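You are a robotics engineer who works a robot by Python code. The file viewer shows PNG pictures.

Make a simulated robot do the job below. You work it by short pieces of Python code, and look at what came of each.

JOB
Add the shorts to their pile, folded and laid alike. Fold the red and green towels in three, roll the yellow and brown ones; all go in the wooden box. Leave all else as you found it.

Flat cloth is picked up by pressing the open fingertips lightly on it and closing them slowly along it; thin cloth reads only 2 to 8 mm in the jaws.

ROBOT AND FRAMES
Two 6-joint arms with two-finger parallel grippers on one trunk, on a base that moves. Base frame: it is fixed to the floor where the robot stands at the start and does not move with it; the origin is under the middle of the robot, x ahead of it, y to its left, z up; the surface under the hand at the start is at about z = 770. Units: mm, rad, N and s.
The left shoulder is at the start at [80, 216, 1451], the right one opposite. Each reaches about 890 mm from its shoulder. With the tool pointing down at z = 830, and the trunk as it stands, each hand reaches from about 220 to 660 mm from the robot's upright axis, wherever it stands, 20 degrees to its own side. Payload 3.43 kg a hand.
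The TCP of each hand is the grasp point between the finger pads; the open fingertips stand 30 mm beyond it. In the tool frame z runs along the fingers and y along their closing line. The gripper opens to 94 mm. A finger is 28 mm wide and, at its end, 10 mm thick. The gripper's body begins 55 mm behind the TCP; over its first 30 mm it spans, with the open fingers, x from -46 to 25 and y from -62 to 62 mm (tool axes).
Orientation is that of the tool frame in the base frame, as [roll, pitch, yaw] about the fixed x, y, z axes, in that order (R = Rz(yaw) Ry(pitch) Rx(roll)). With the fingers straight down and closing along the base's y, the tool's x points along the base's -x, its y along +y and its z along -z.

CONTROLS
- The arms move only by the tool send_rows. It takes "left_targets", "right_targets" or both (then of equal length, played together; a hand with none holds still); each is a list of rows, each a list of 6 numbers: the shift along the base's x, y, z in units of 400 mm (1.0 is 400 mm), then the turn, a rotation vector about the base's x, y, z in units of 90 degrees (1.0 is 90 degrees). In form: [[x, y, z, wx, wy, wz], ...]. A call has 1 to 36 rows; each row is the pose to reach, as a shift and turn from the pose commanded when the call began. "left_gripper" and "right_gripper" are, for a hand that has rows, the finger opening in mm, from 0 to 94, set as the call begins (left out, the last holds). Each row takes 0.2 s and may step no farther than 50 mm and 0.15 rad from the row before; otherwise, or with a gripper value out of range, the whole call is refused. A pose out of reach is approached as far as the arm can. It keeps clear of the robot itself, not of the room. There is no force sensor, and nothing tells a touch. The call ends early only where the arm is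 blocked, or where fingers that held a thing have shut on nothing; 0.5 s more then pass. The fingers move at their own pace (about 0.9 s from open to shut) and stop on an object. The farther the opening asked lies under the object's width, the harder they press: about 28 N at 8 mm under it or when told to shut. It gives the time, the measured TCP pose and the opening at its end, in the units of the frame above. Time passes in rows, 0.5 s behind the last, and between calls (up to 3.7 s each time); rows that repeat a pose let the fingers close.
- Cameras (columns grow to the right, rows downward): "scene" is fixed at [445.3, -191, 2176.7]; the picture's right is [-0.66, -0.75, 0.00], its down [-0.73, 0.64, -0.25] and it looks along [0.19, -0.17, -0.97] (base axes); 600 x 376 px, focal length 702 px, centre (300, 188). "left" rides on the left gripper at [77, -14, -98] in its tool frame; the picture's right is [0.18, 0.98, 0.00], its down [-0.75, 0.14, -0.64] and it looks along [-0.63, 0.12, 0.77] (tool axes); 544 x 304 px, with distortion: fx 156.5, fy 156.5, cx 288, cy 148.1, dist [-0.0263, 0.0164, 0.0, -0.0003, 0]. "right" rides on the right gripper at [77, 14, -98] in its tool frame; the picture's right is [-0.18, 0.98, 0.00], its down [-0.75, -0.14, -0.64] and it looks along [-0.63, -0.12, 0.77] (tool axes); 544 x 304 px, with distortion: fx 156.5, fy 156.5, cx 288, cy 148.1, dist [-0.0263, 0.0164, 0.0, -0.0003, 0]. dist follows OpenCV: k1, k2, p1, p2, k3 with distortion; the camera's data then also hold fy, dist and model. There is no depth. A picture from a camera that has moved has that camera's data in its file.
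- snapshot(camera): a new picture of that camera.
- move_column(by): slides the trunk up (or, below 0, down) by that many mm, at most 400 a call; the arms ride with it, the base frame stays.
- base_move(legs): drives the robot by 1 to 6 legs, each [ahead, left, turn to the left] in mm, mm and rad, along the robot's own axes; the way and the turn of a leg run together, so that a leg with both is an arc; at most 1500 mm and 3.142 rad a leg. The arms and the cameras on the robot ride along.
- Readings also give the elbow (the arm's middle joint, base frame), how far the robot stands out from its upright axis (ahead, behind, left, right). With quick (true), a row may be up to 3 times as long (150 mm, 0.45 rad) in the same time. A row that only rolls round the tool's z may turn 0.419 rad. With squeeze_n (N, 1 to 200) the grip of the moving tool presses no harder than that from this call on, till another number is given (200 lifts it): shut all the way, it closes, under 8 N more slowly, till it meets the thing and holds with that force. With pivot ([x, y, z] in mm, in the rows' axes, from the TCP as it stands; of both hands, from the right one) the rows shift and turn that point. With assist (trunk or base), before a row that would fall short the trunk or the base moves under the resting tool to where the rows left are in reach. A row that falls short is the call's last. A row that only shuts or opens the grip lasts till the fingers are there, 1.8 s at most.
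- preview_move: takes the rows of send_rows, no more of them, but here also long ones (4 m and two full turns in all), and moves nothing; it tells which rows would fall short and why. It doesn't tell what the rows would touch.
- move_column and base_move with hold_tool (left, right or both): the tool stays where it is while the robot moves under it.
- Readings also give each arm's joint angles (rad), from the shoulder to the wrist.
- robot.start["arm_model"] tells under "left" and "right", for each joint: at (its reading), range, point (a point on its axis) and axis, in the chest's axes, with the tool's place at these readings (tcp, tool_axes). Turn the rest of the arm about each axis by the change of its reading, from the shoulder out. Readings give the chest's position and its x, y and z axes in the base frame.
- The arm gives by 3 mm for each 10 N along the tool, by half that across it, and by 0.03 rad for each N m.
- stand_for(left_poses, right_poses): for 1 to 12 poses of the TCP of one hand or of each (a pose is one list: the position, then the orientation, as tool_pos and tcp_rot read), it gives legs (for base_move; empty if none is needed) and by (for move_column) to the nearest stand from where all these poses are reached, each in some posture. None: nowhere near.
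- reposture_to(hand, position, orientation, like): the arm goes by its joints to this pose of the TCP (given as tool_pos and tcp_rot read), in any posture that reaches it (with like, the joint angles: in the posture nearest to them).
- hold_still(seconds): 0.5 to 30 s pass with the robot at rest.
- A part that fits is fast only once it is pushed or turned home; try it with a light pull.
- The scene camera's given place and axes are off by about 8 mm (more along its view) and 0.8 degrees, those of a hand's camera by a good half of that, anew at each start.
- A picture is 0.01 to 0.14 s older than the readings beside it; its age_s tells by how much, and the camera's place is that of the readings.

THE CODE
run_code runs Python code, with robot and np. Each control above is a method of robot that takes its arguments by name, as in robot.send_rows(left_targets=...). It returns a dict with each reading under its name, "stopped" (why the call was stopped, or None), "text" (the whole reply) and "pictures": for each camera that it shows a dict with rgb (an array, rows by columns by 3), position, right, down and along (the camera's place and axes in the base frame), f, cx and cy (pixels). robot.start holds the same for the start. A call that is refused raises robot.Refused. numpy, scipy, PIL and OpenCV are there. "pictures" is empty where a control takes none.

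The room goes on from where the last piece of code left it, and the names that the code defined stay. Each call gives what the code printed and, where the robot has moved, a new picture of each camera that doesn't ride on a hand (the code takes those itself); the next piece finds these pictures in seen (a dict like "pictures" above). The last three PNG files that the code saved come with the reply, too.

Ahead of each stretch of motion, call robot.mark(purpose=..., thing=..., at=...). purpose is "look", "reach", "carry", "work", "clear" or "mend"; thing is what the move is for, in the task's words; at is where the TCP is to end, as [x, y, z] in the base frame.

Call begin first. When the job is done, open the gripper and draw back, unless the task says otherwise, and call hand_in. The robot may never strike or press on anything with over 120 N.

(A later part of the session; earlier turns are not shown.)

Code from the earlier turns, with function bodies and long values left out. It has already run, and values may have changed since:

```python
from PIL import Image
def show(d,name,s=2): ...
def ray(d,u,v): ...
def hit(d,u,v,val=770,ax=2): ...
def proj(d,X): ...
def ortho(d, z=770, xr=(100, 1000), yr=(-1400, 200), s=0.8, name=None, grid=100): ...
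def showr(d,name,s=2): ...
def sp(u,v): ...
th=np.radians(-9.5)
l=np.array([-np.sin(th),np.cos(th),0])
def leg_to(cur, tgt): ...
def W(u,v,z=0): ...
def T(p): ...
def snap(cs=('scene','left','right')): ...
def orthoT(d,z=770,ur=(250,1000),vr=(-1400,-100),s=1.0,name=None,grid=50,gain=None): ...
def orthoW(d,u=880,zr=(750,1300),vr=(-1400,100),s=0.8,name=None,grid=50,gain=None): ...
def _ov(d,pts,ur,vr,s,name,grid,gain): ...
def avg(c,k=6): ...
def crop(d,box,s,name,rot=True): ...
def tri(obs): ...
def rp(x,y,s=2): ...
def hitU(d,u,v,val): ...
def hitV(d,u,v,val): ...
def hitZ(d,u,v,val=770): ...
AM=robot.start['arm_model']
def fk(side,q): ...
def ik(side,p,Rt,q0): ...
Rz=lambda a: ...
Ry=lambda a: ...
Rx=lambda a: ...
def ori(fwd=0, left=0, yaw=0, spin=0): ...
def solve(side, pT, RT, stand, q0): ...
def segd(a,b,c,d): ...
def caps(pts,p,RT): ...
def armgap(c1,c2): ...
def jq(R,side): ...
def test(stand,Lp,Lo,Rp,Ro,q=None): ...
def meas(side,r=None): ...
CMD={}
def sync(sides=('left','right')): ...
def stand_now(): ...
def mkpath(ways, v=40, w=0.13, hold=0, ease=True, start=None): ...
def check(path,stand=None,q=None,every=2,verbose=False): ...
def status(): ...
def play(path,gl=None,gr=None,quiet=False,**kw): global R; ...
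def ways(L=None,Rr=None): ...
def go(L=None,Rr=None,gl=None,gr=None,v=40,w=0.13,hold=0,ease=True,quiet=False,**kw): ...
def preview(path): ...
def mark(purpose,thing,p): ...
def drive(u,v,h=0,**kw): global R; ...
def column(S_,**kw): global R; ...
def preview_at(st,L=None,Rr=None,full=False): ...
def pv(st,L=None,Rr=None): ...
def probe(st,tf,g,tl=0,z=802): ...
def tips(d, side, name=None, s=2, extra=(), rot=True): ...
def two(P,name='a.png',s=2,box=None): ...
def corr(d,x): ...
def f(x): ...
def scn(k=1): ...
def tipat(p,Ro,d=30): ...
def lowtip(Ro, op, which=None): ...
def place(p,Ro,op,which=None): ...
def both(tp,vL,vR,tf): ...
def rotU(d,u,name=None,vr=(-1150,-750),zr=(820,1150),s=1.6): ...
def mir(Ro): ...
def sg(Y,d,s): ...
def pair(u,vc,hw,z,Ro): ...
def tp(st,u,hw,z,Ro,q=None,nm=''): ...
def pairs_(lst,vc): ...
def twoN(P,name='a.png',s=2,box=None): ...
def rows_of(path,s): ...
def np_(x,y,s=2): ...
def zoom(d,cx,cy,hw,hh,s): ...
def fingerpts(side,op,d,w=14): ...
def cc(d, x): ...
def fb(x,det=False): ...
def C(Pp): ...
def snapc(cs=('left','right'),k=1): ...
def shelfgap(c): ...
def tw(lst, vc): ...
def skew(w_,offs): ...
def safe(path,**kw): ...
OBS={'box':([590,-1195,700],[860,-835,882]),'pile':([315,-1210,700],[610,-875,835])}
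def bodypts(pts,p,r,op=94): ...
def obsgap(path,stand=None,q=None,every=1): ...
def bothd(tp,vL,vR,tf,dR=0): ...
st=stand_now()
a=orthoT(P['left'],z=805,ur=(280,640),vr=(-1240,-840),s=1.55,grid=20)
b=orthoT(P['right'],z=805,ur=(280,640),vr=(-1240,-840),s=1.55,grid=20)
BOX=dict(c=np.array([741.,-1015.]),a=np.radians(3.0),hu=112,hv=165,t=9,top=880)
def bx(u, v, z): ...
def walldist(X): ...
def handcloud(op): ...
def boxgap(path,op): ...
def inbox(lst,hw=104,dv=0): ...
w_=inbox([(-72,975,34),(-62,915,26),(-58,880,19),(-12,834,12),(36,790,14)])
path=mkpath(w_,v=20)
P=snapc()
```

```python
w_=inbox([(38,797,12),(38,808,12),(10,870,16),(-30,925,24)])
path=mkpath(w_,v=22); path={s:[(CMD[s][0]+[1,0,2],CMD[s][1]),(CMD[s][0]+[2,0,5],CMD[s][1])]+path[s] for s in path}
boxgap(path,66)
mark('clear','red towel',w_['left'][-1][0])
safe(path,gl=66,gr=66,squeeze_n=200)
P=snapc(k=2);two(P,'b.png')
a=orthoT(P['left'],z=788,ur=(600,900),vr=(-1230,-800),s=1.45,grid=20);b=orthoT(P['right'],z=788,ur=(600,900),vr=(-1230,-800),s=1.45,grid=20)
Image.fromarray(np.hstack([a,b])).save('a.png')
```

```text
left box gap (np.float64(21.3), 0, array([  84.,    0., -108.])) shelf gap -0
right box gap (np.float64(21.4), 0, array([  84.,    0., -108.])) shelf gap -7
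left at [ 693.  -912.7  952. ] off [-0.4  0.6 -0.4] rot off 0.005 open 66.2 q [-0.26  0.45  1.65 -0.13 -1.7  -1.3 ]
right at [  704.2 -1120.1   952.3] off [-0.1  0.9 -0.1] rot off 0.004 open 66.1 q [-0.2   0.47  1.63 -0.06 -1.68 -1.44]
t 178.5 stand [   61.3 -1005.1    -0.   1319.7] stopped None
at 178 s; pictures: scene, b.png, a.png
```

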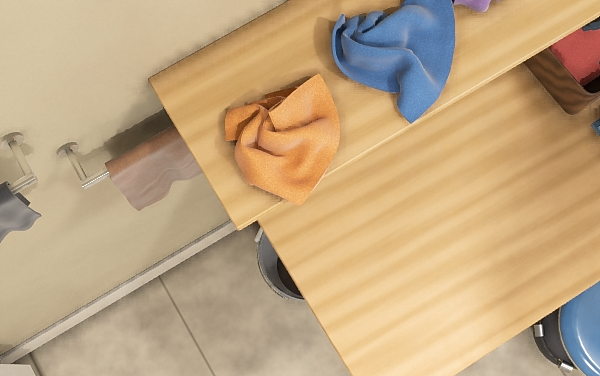

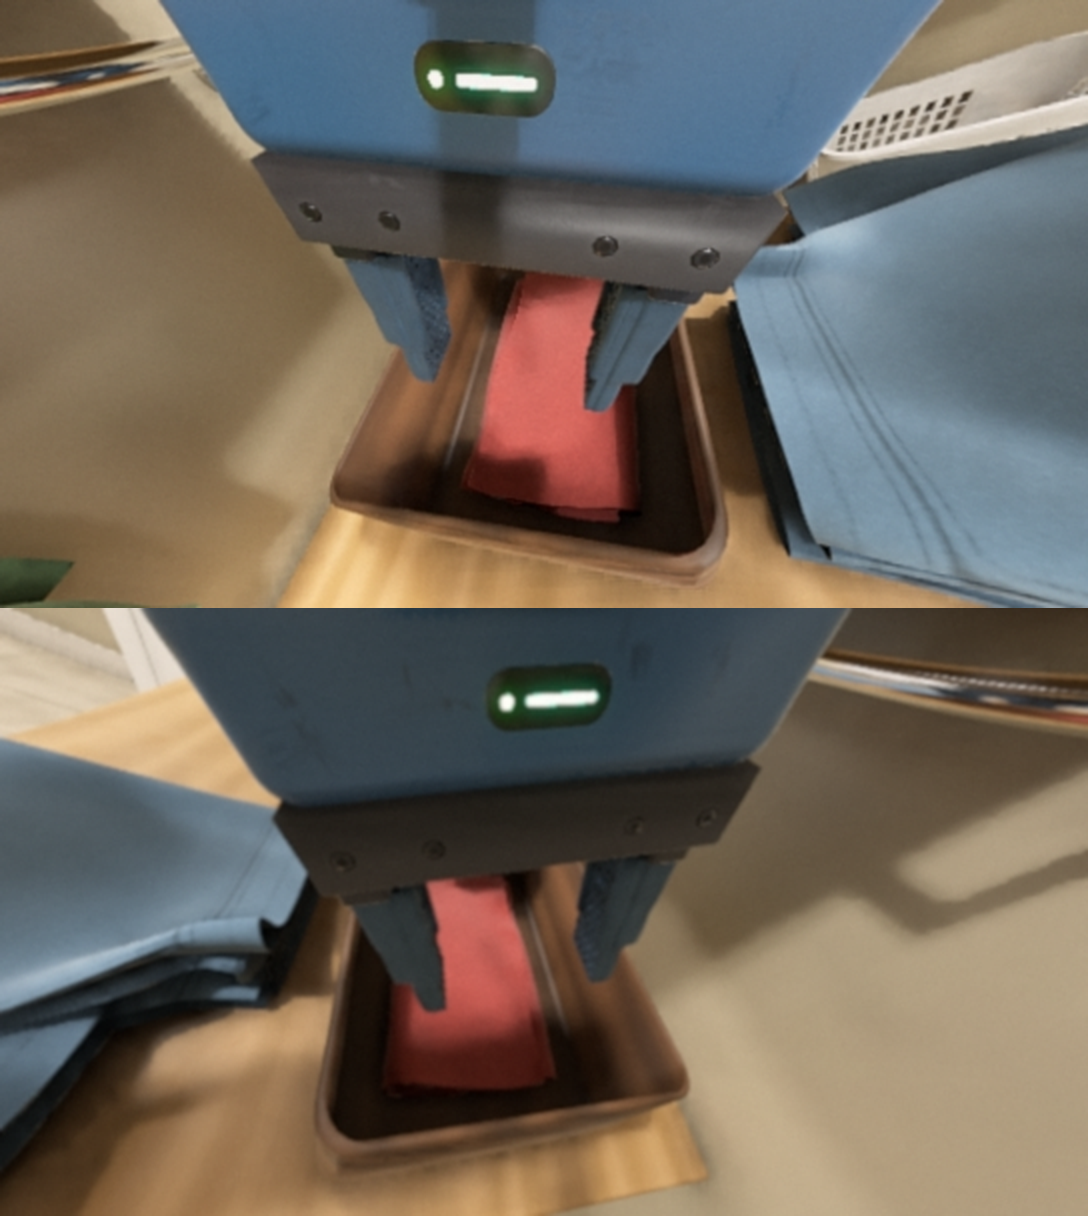

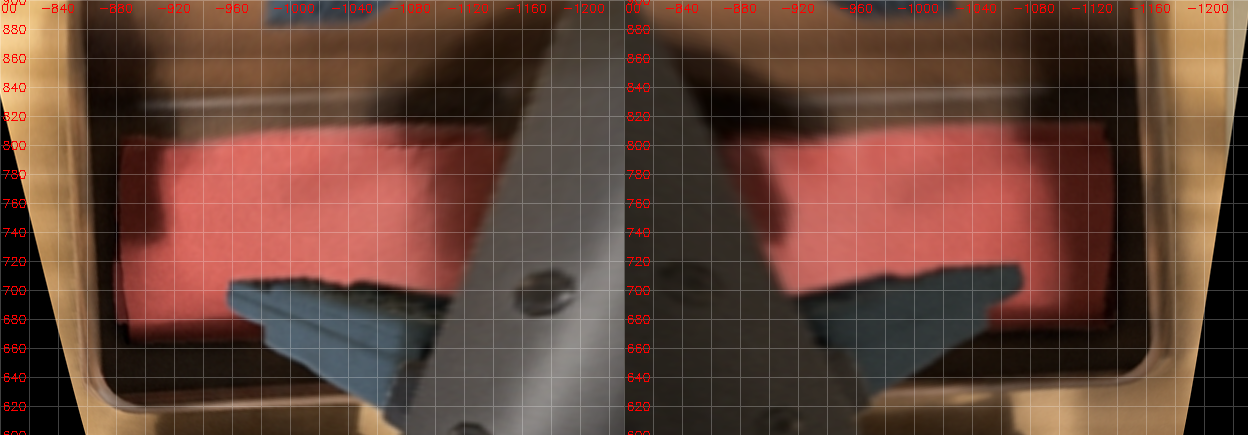

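```python
def gaps(path,op=94,stand=None):
    hc=handcloud(op); o={}
    for s in path:
        for i,(p,r) in enumerate(path[s]):
            X=p+hc[:,:3]@r.T; rad=hc[:,3]; big=np.abs(hc[:,2]+60)<1e9; body=hc[:,2]<-52
            def put(k,d):
                d=float(np.min(d)) if len(d) else 1e9
                if d<o.get(k,(1e9,))[0]: o[k]=(round(d),s[0],i)
            put('box',walldist(X)-rad)
            m=(X[:,1]<-100); put('shelf',(np.hypot(np.maximum(686-X[:,0],0),np.maximum(np.maximum(1148-X[:,2],X[:,2]-1260),0))-rad)[m])
            m=body&(X[:,0]>270)&(X[:,1]<-140); put('table',(X[:,2]-rad-770)[m])
            lo,hi=OBS['pile']; put('pile',np.linalg.norm(np.maximum(np.maximum(np.array(lo)-X,X-np.array(hi)),0),axis=1)-rad)
            put('wall',968-X[:,0]-rad); put('rail',np.hypot(X[:,0]-905,X[:,2]-1100)-12-rad)
    return o
def run(path,op=94,mins=None,**kw):
    g=gaps(path,op); print(g)
    m=dict(box=8,shelf=10,table=6,pile=5,wall=5,rail=8); m.update(mins or {})
    for k in g:
        if g[k][0]<m[k]: raise RuntimeError('too near: '+k)
    return safe(path,**kw)
w_=pairs_([(650,110,965,sg(8,52,-62)),(620,118,985,sg(20,42,15)),(615,128,980,sg(33,32,100)),(630,135,962,sg(45,25,180))],-1012)
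path=mkpath(w_,w=0.145);check(path)
mark('reach','green towel',(630,-877,962))
run(path,gl=70,gr=70)
mark('reach','green towel',(700,-528,962))
drive(125,-668,0)
P=snapc(k=2);twoN(P,'b.png')
a=orthoT(P['left'],z=883,ur=(840,980),vr=(-860,-460),s=3,grid=20);b=orthoT(P['right'],z=883,ur=(840,980),vr=(-860,-460),s=3,grid=20)
Image.fromarray(np.vstack([a,b])).save('a.png')
```

```text
rows 32 {'e': 0.0, 'm': 0.32, 'gap': 124.11, 'shelf': 31.48, 'dq': 0.13, 'low': 902.76} end q [ 0.12  0.04  1.92  0.87 -1.21  2.25] [ 0.16  0.05  1.92  0.89 -1.24  2.23]
{'box': (23, 'l', 1), 'shelf': (33, 'r', 0), 'table': (166, 'l', 26), 'pile': (71, 'l', 2), 'wall': (210, 'r', 0), 'rail': (175, 'r', 0)}
left at [ 630.2 -876.4  962.2] off [0.2 0.6 0.2] rot off 0.004 open 70.2 q [ 0.12  0.04  1.92  0.87 -1.21  2.26]
right at [  629.9 -1146.7   961.9] off [-0.1  0.3 -0.1] rot off 0.006 open 70.1 q [ 0.16  0.05  1.92  0.88 -1.24  2.23]
t 185.4 stand [   61.  -1005.     -0.   1319.7] stopped None
left at [ 695.2 -544.9  961.7] off [0. 0. 0.] rot off 0.000 open 70.2 q [ 0.12  0.04  1.93  0.87 -1.21  2.25]
right at [ 695.5 -814.9  962. ] off [0. 0. 0.] rot off 0.000 open 70.1 q [ 0.16  0.05  1.92  0.89 -1.24  2.23]
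t 188.2 stand [ 126.6 -672.9   -0.  1319.7] stopped None
at 188 s; pictures: scene, b.png, a.png
```

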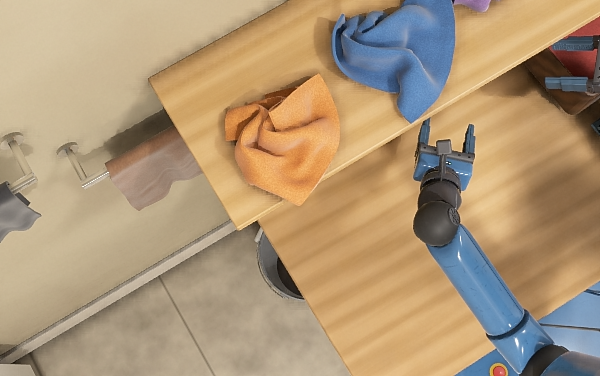

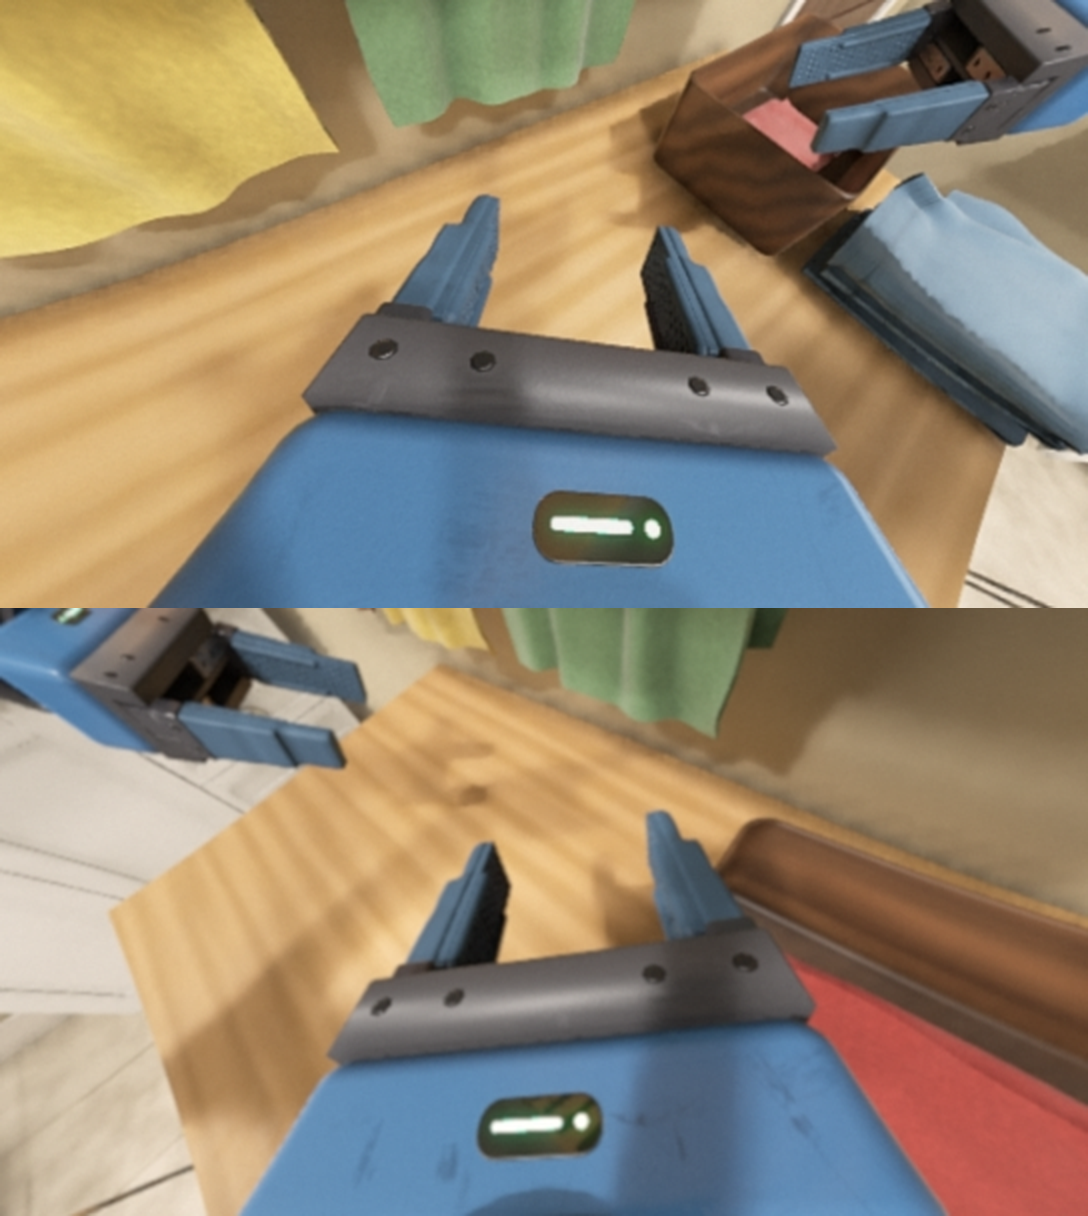

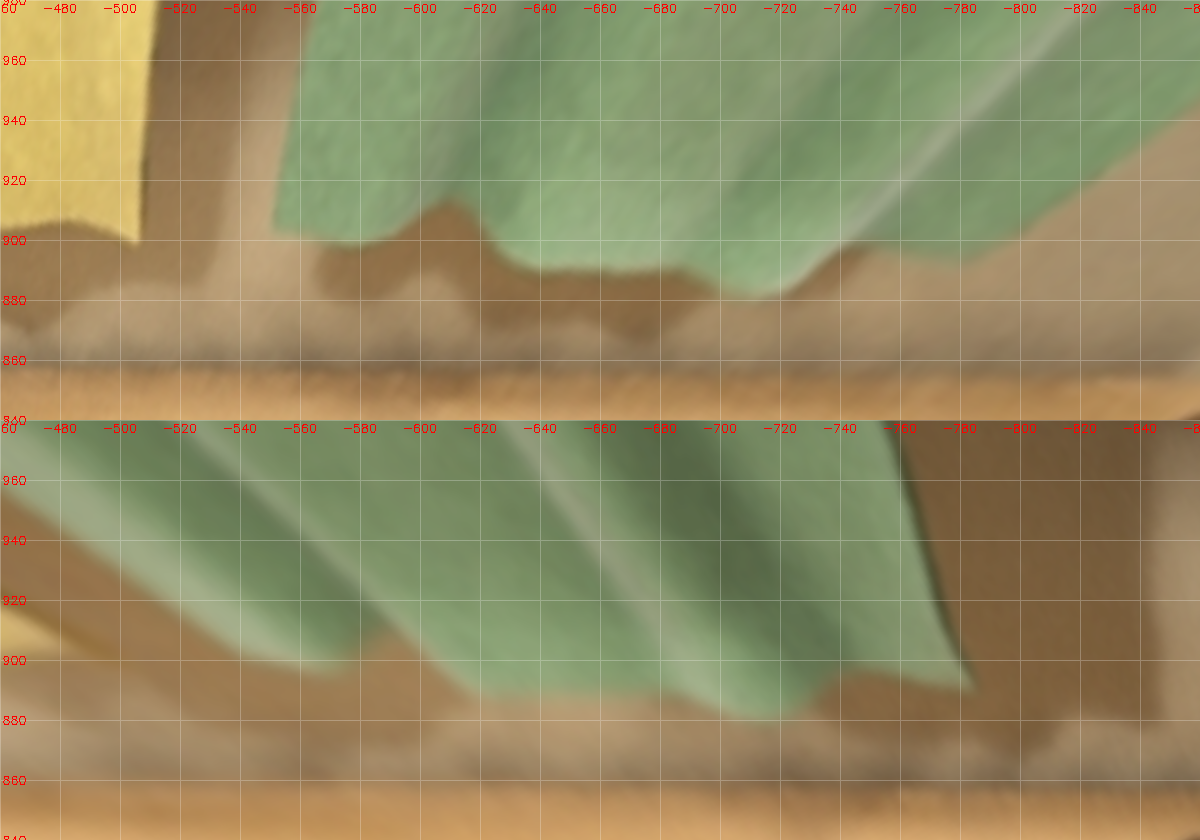

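```python
import time
status()
```

```text
left at [ 695.2 -544.9  961.7] off [0. 0. 0.] rot off 0.000 open 70.2 q [ 0.12  0.04  1.93  0.87 -1.21  2.25]
right at [ 695.5 -814.9  962. ] off [0. 0. 0.] rot off 0.000 open 70.1 q [ 0.16  0.05  1.92  0.89 -1.24  2.23]
t 188.2 stand [ 126.6 -672.9   -0.  1319.7] stopped None
at 188 s; pictures: none, as the robot has not moved
```

```python
P=snapc(k=2); twoN(P,'a.png',2)
Sx=scn(2); crop(Sx,(0,0,600,376),2,'b.png',rot=False)
print(OBS,BOX)
for s in('left','right'):
    print(s,[ (j['range']) for j in AM[s]['joints']] if 'joints' in AM[s] else AM[s].keys())
```

```text
{'box': ([615, -1195, 700], [860, -843, 882]), 'pile': ([315, -1210, 700], [610, -875, 835])} {'c': array([  741., -1015.]), 'a': np.float64(0.05235987755982989), 'hu': 112, 'hv': 165, 't': 9, 'top': 880}
left dict_keys(['at', 'range', 'point', 'axis', 'slides', 'tcp', 'tool_axes'])
right dict_keys(['at', 'range', 'point', 'axis', 'slides', 'tcp', 'tool_axes'])
at 188 s; pictures: a.png, b.png
```

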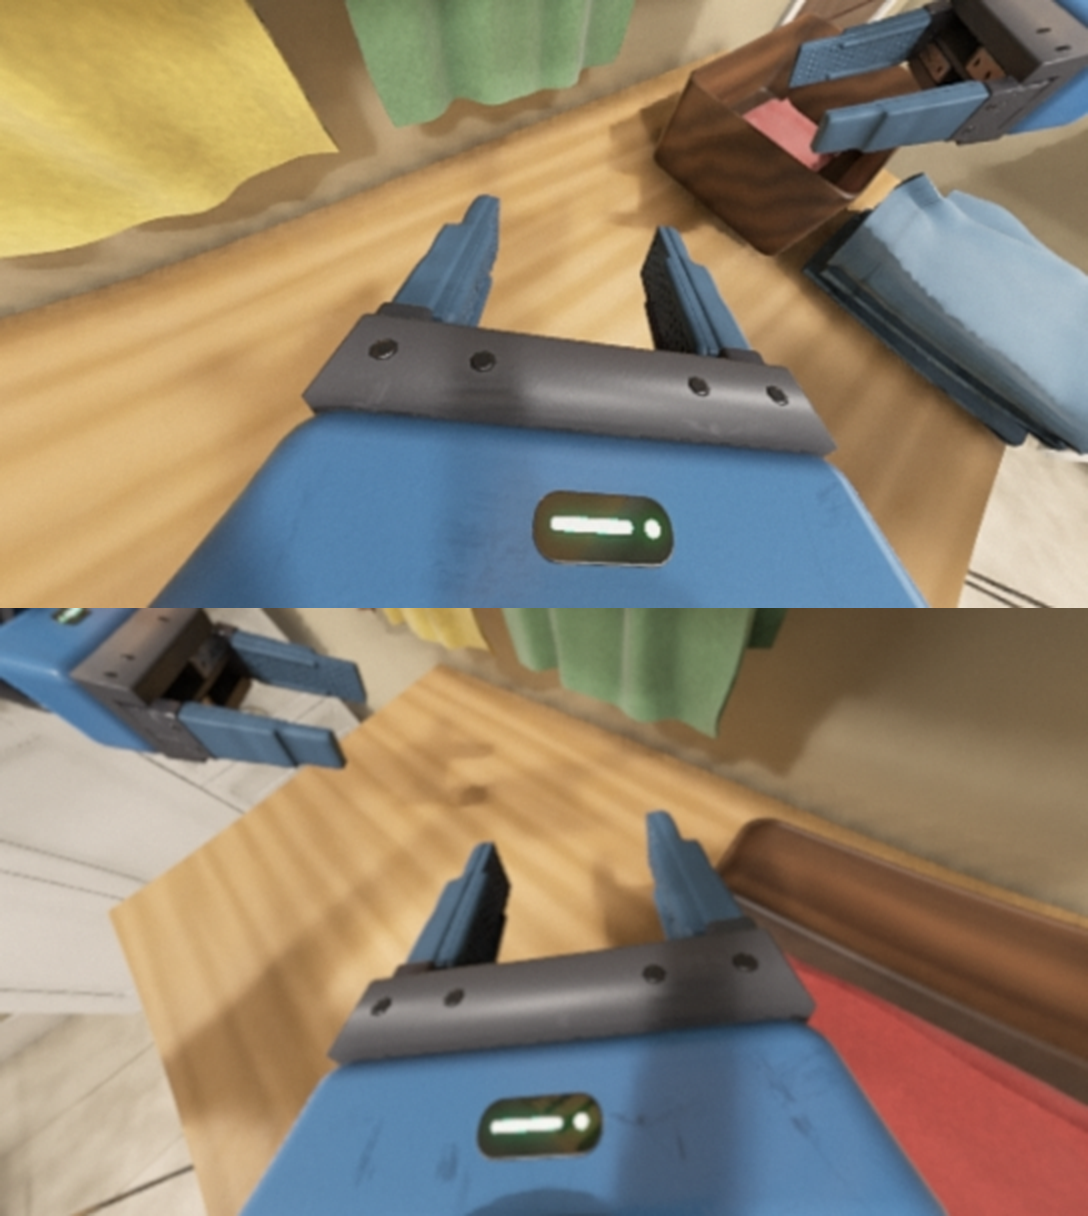

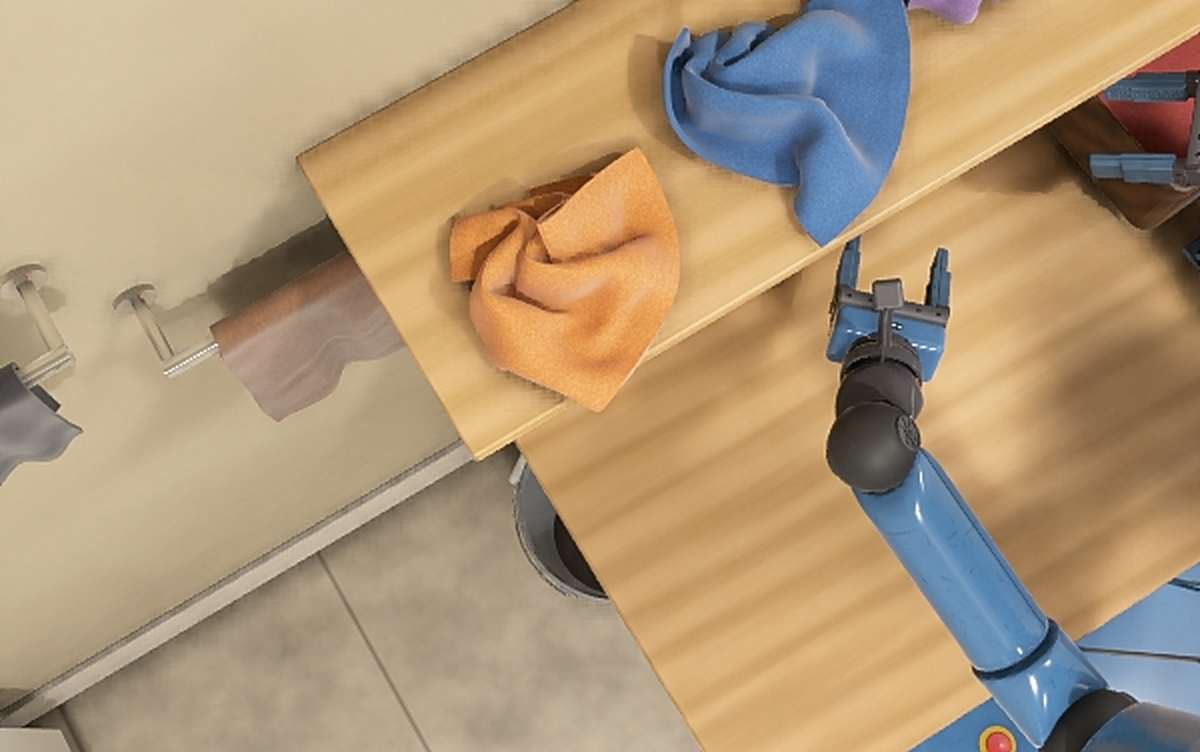

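```python
VC=-667.5; G=sg(45,25,180)
path=mkpath(skew(pairs_([(770,146,955,G),(845,134,936,G)],VC),[(0,0,-3),(0,0,-6)]),v=40)
check(path)
mark('reach','green towel',(879,VC+97,912))
run(path,70)
P=snapc(k=2); twoN(P,'a.png',2)
```

```text
Traceback (most recent call last):
  File "code89", line 3, in <module>
    check(path)
    ~~~~~^^^^^^
  File "code9", line 48, in check
    st=stand or stand_now(); q=dict(q) if q else {s:jq(R,s) for s in('left','right')}
                ~~~~~~~~~^^
  File "code9", line 12, in stand_now
    c=T(R['chest position']); ax=np.array(R['chest axes'])[0]
  File "code4", line 9, in T
    def T(p): p=np.asarray(p,float); return np.array([p@n,p@l,p[2]])
                                                      ~^~
numpy._core._exceptions._UFuncNoLoopError: ufunc 'matmul' did not contain a loop with signature matching types (dtype('float64'), dtype('<U6')) -> None
at 188 s; pictures: none, as the robot has not moved
```

```python
n=np.array([l[1],-l[0],0.]); print(n,l,np.degrees(th)); status()
assert abs(stand_now()[0]-126.6)<0.5
path=mkpath(skew(pairs_([(770,146,955,G),(845,134,936,G)],VC),[(0,0,-3),(0,0,-6)]),v=40)
check(path)
mark('reach','green towel',(879,VC+97,912))
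run(path,70)
P=snapc(k=2); twoN(P,'a.png',2)
```

```text
[ 0.9862856  -0.16504761  0.        ] [0.16504761 0.9862856  0.        ] -9.5
left at [ 695.2 -544.9  961.7] off [0. 0. 0.] rot off 0.000 open 70.2 q [ 0.12  0.04  1.93  0.87 -1.21  2.25]
right at [ 695.5 -814.9  962. ] off [0. 0. 0.] rot off 0.000 open 70.1 q [ 0.16  0.05  1.92  0.89 -1.24  2.23]
t 188.2 stand [ 126.6 -672.9   -0.  1319.7] stopped None
rows 6 {'e': 0.0, 'm': 0.7, 'gap': 192.44, 'shelf': 49.66, 'dq': 0.14, 'low': 907.4} end q [ 0.11  0.45  1.28  0.95 -1.05  2.05] [ 0.09  0.45  1.26  0.95 -1.03  2.05]
{'box': (32, 'r', 5), 'shelf': (38, 'r', 0), 'table': (142, 'r', 5), 'pile': (117, 'r', 0), 'wall': (68, 'r', 5), 'rail': (70, 'l', 5)}
left at [ 844.9 -534.2  936.4] off [-0.1 -0.7  0.4] rot off 0.004 open 70.2 q [ 0.11  0.45  1.28  0.95 -1.05  2.05]
right at [ 844.6 -802.1  930.4] off [-0.4 -0.6  0.4] rot off 0.002 open 70.1 q [ 0.09  0.44  1.27  0.95 -1.03  2.05]
t 189.8 stand [ 126.4 -673.5   -0.1 1319.7] stopped None
at 190 s; pictures: scene, a.png
```

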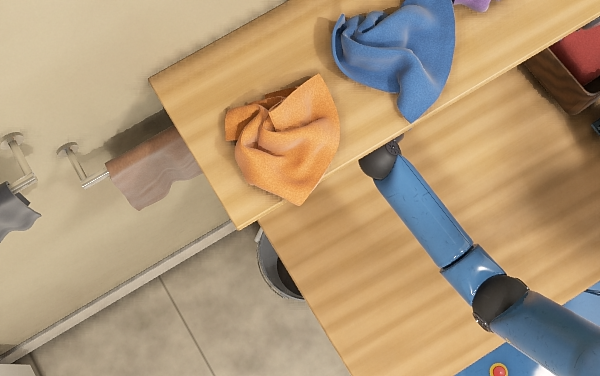

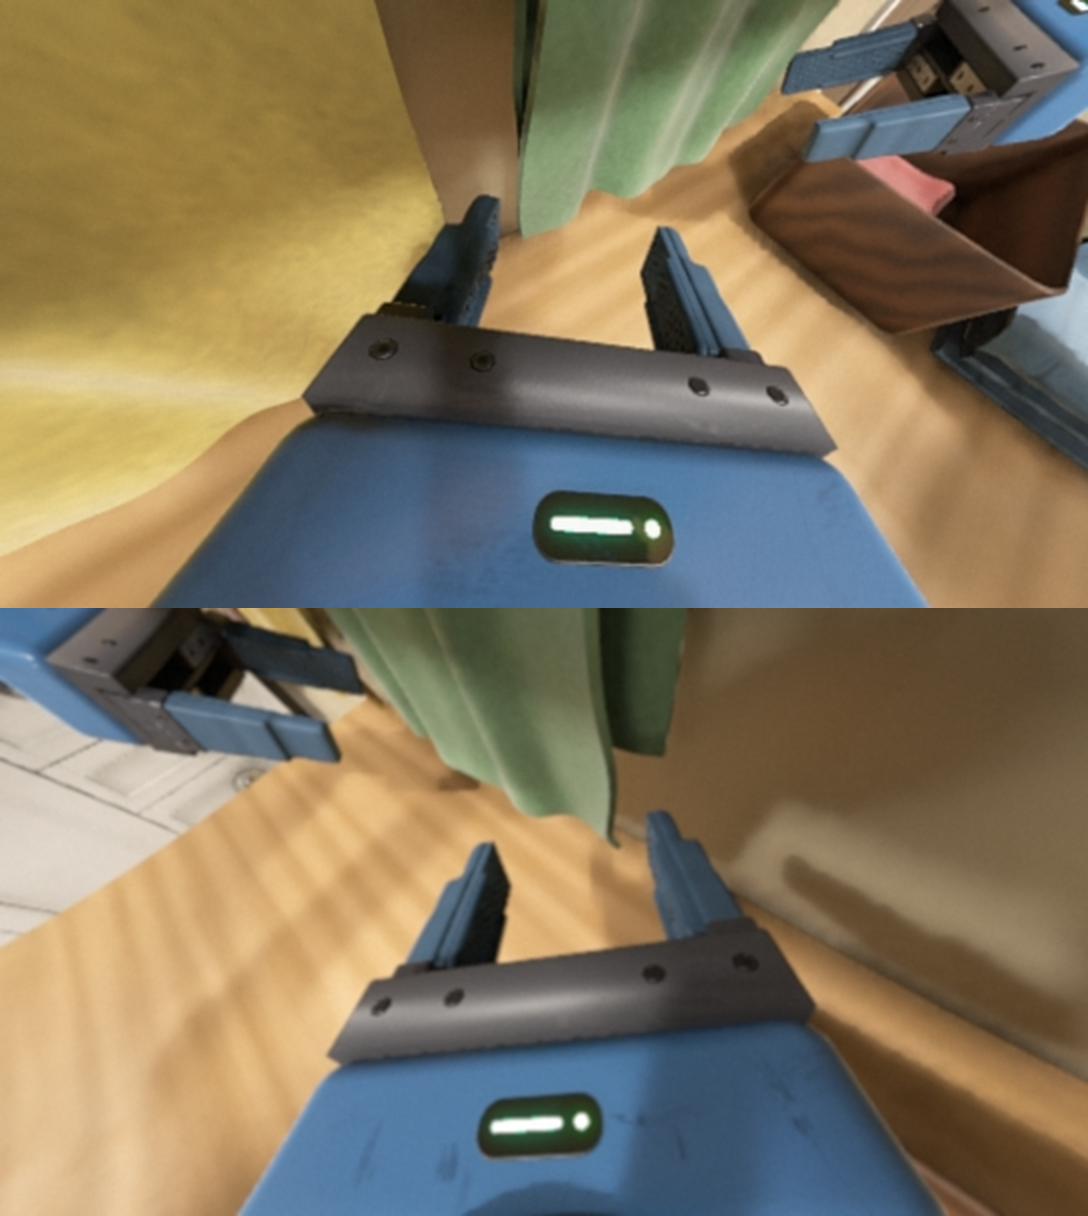

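```python
path=mkpath(skew(pairs_([(880,97,912,G)],VC),[(0,0,-7)]),v=25)
run(path,70)
go(L=[CMD['left']],Rr=[CMD['right']],gl=0,gr=0,hold=3,squeeze_n=25)
P=snapc(k=2); twoN(P,'a.png',2)
```

```text
{'box': (11, 'r', 2), 'shelf': (65, 'l', 0), 'table': (117, 'r', 3), 'pile': (154, 'r', 0), 'wall': (33, 'r', 3), 'rail': (54, 'l', 3)}
left at [ 879.7 -570.9  912.3] off [-0.3 -0.4  0.3] rot off 0.004 open 70.2 q [ 0.04  0.56  1.02  1.   -0.91  1.96]
right at [ 880.1 -764.7  905. ] off [ 0.1 -0.2  0. ] rot off 0.002 open 70.1 q [ 0.01  0.56  0.99  1.   -0.88  1.94]
t 191.1 stand [ 126.5 -673.5   -0.1 1319.7] stopped None
left at [ 879.8 -571.3  911.8] off [-0.2 -0.8 -0.2] rot off 0.002 open 9.9 q [ 0.03  0.56  1.02  1.   -0.91  1.96]
right at [ 880.1 -765.1  904.6] off [ 0.1 -0.6 -0.4] rot off 0.003 open 7.4 q [ 0.01  0.56  0.99  1.   -0.88  1.95]
t 194.0 stand [ 126.7 -673.4   -0.1 1319.7] stopped None
at 194 s; pictures: scene, a.png
```

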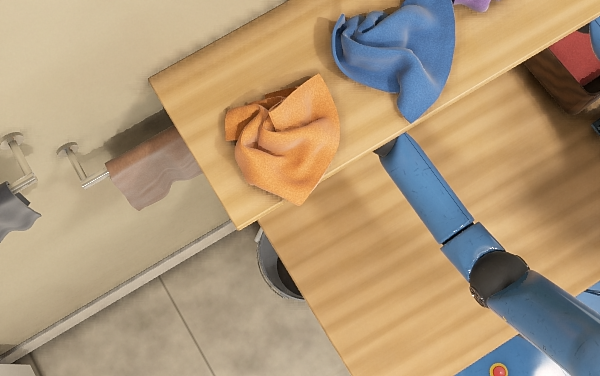

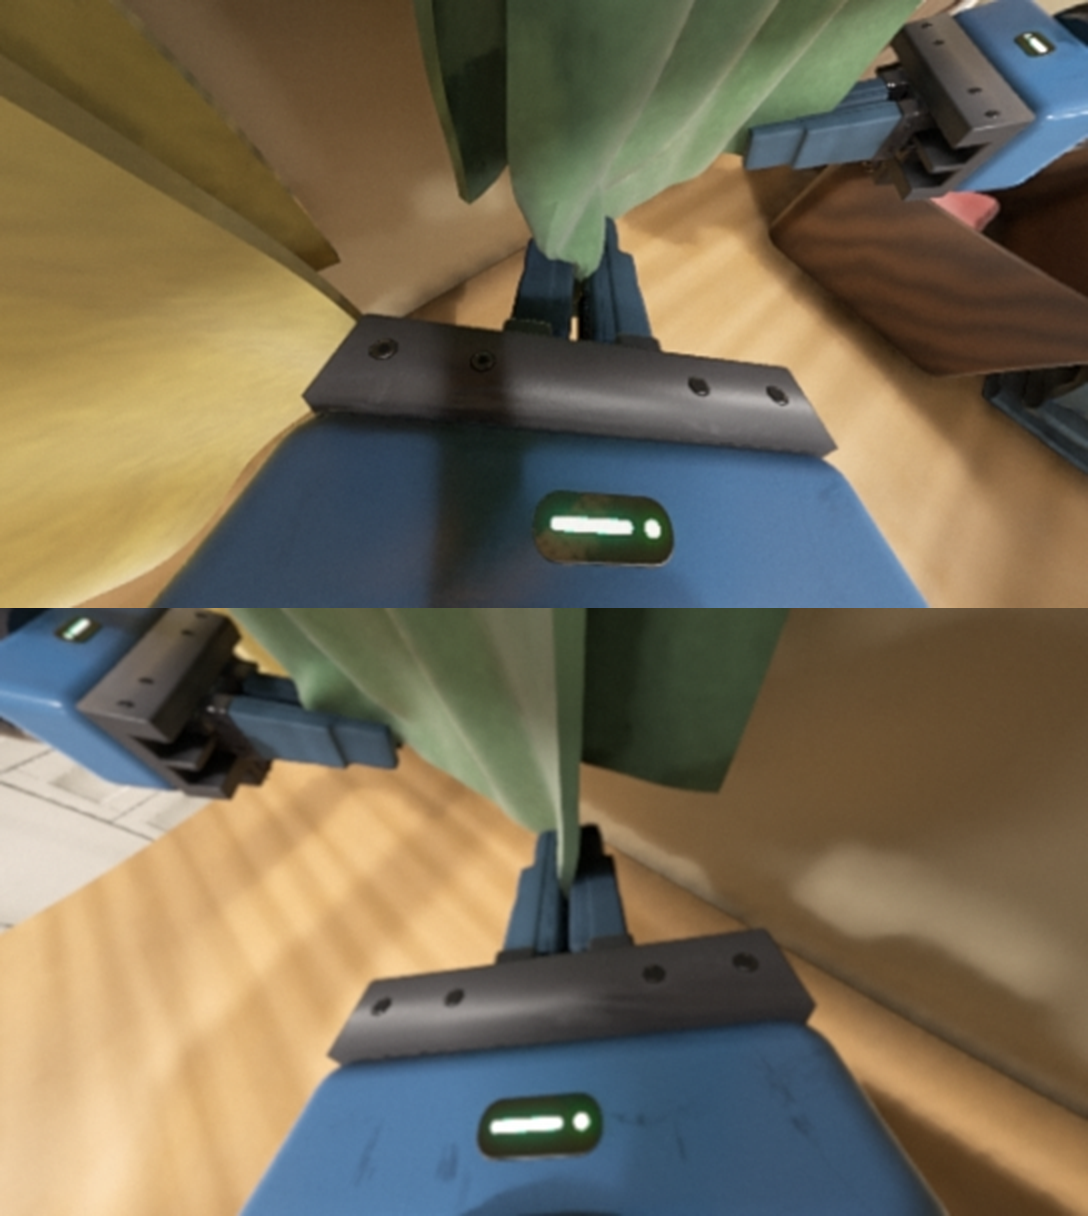

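```python
P=snapc(k=4)
a_=crop(P['left'],(230,70,350,175),7,None,rot=False); b_=crop(P['right'],(110,10,230,115),7,None,rot=False)
Image.fromarray(np.hstack([np.array(a_),np.array(b_)])).save('a.png')
for nm_ in ['code70','code71']:
    pass
import linecache
ks=[k for k in linecache.cache if str(k).startswith('code')]
print(len(ks),ks[-5:])
```

```text
93 ['code88', 'code89', 'code90', 'code91', 'code92']
at 194 s; pictures: a.png
```

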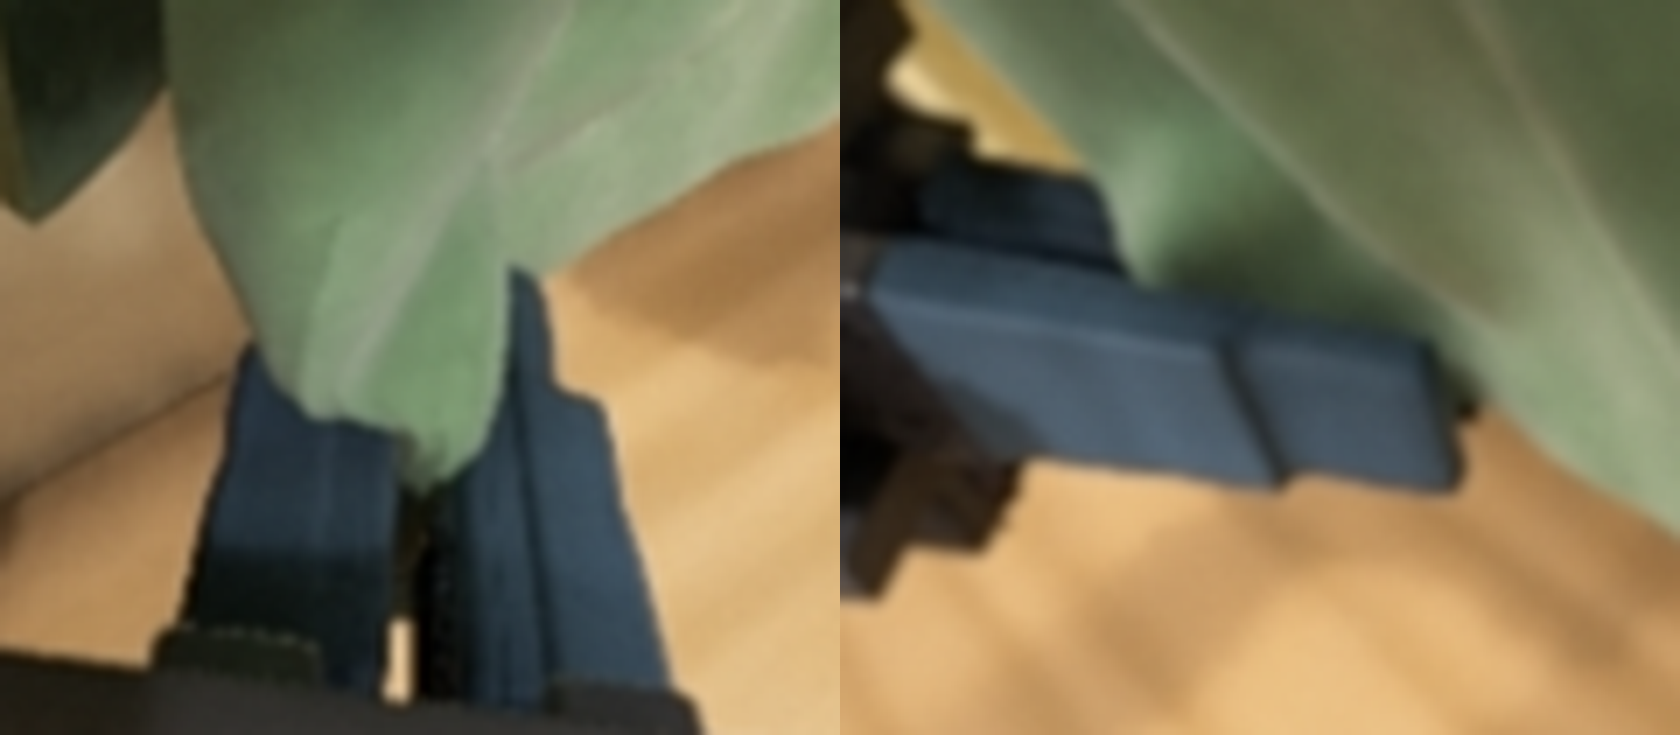

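```python
mark('mend','green towel',CMD['left'][0])
go(L=[CMD['left']],gl=66,hold=1,squeeze_n=200)
P=snapc(k=3); twoN(P,'a.png',4,box=(100,20,380,190))
```

```text
left at [ 879.8 -570.9  911.8] off [-0.2 -0.4 -0.2] rot off 0.003 open 65.8 q [ 0.04  0.56  1.02  1.   -0.91  1.96]
right at [ 880.1 -765.1  904.8] off [ 0.1 -0.6 -0.2] rot off 0.003 open 7.4 q [ 0.01  0.56  0.99  1.   -0.88  1.95]
t 195.8 stand [ 126.6 -673.4   -0.1 1319.7] stopped None
at 196 s; pictures: scene, a.png
```

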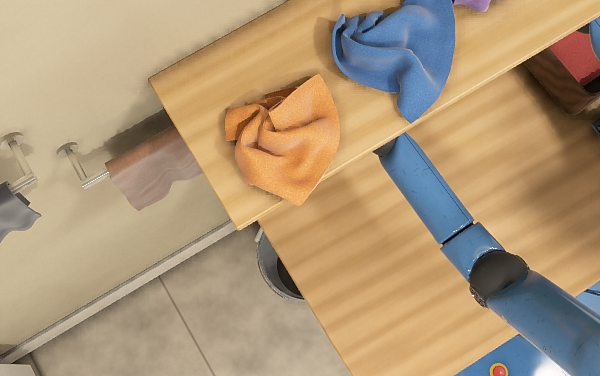

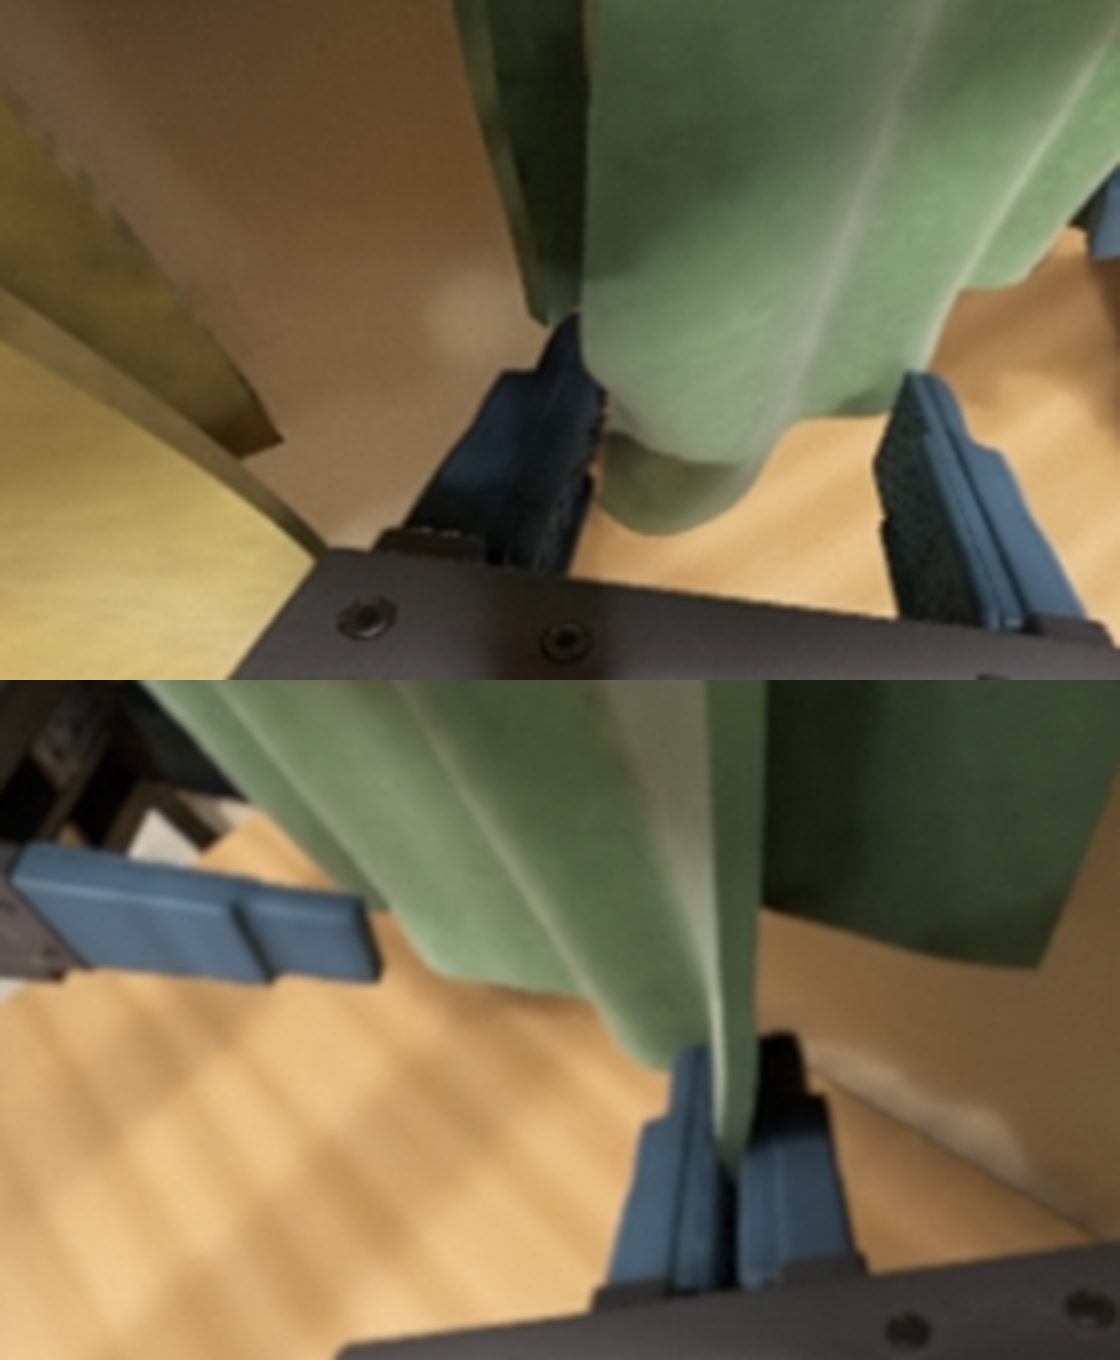

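```python
G2=sg(56,25,180)
path=mkpath(ways([((895,-563,912),G2)]),v=12,w=0.08); check(path)
mark('mend','green towel',(895,-563,912))
run(path,70,gl=70)
P=snapc(k=3); twoN(P,'a.png',4,box=(100,20,380,190))
```

```text
rows 4 {'e': 0.0, 'm': 0.61, 'gap': 119.59, 'shelf': 66.36, 'dq': 0.12, 'low': 949.67} end q [ 0.08  0.77  0.64  1.16 -1.04  1.64] [ 0.01  0.57  0.99  1.01 -0.88  1.94]
{'box': (225, 'l', 0), 'shelf': (84, 'l', 0), 'table': (124, 'l', 3), 'pile': (365, 'l', 0), 'wall': (17, 'l', 3), 'rail': (38, 'l', 3)}
left at [ 894.4 -563.4  912. ] off [-0.6 -0.4  0. ] rot off 0.002 open 69.8 q [ 0.08  0.76  0.65  1.16 -1.04  1.64]
right at [ 880.1 -765.1  904.7] off [ 0.1 -0.6 -0.3] rot off 0.003 open 7.4 q [ 0.01  0.56  0.99  1.   -0.88  1.95]
t 197.6 stand [ 126.7 -673.4   -0.1 1319.7] stopped None
at 198 s; pictures: scene, a.png
```

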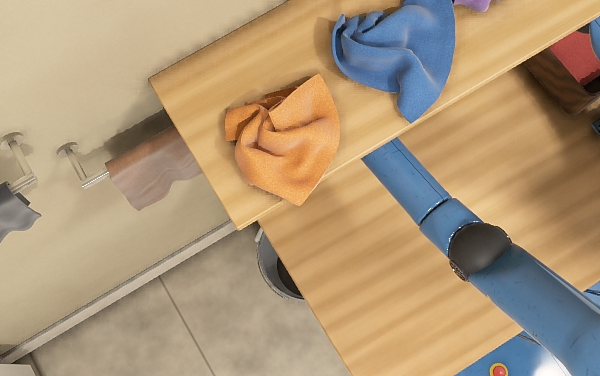

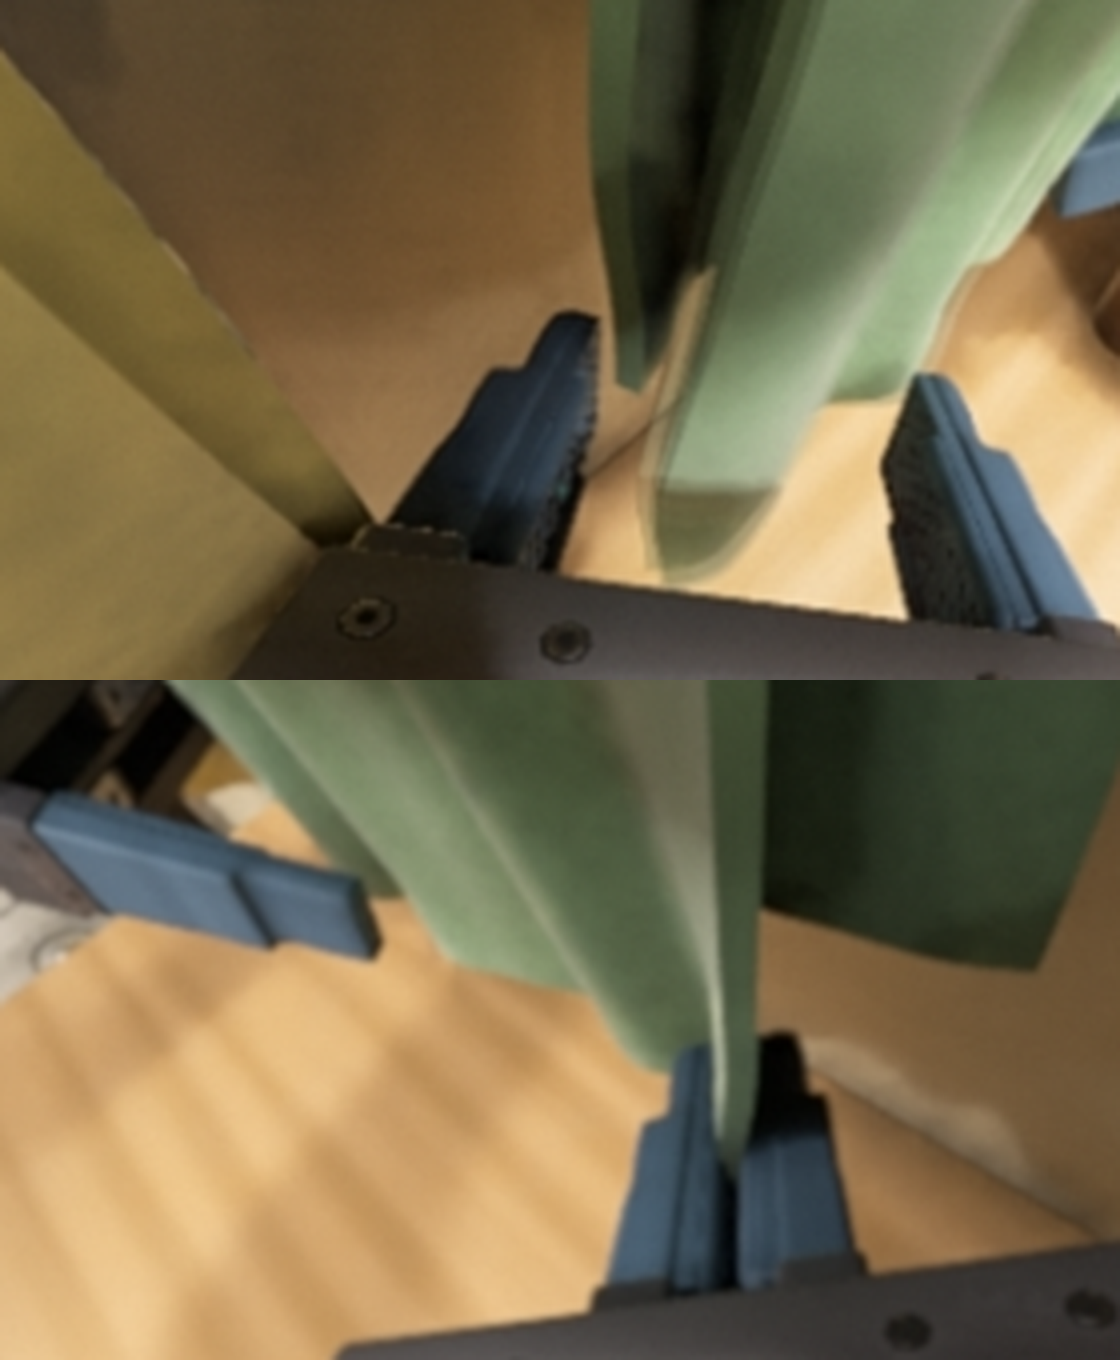

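```python
go(L=[((893,-564,912),G2)],gl=0,hold=3,squeeze_n=25)
P=snapc(k=2); twoN(P,'a.png',4,box=(100,20,380,190))
```

```text
left at [ 893.3 -564.5  912. ] off [ 0.3 -0.5  0. ] rot off 0.002 open 33.4 q [ 0.08  0.76  0.66  1.15 -1.04  1.66]
right at [ 880.1 -765.1  904.8] off [ 0.1 -0.6 -0.2] rot off 0.003 open 7.4 q [ 0.01  0.56  0.99  1.   -0.88  1.95]
t 199.5 stand [ 126.6 -673.4   -0.1 1319.7] stopped None
at 201 s; pictures: scene, a.png
```

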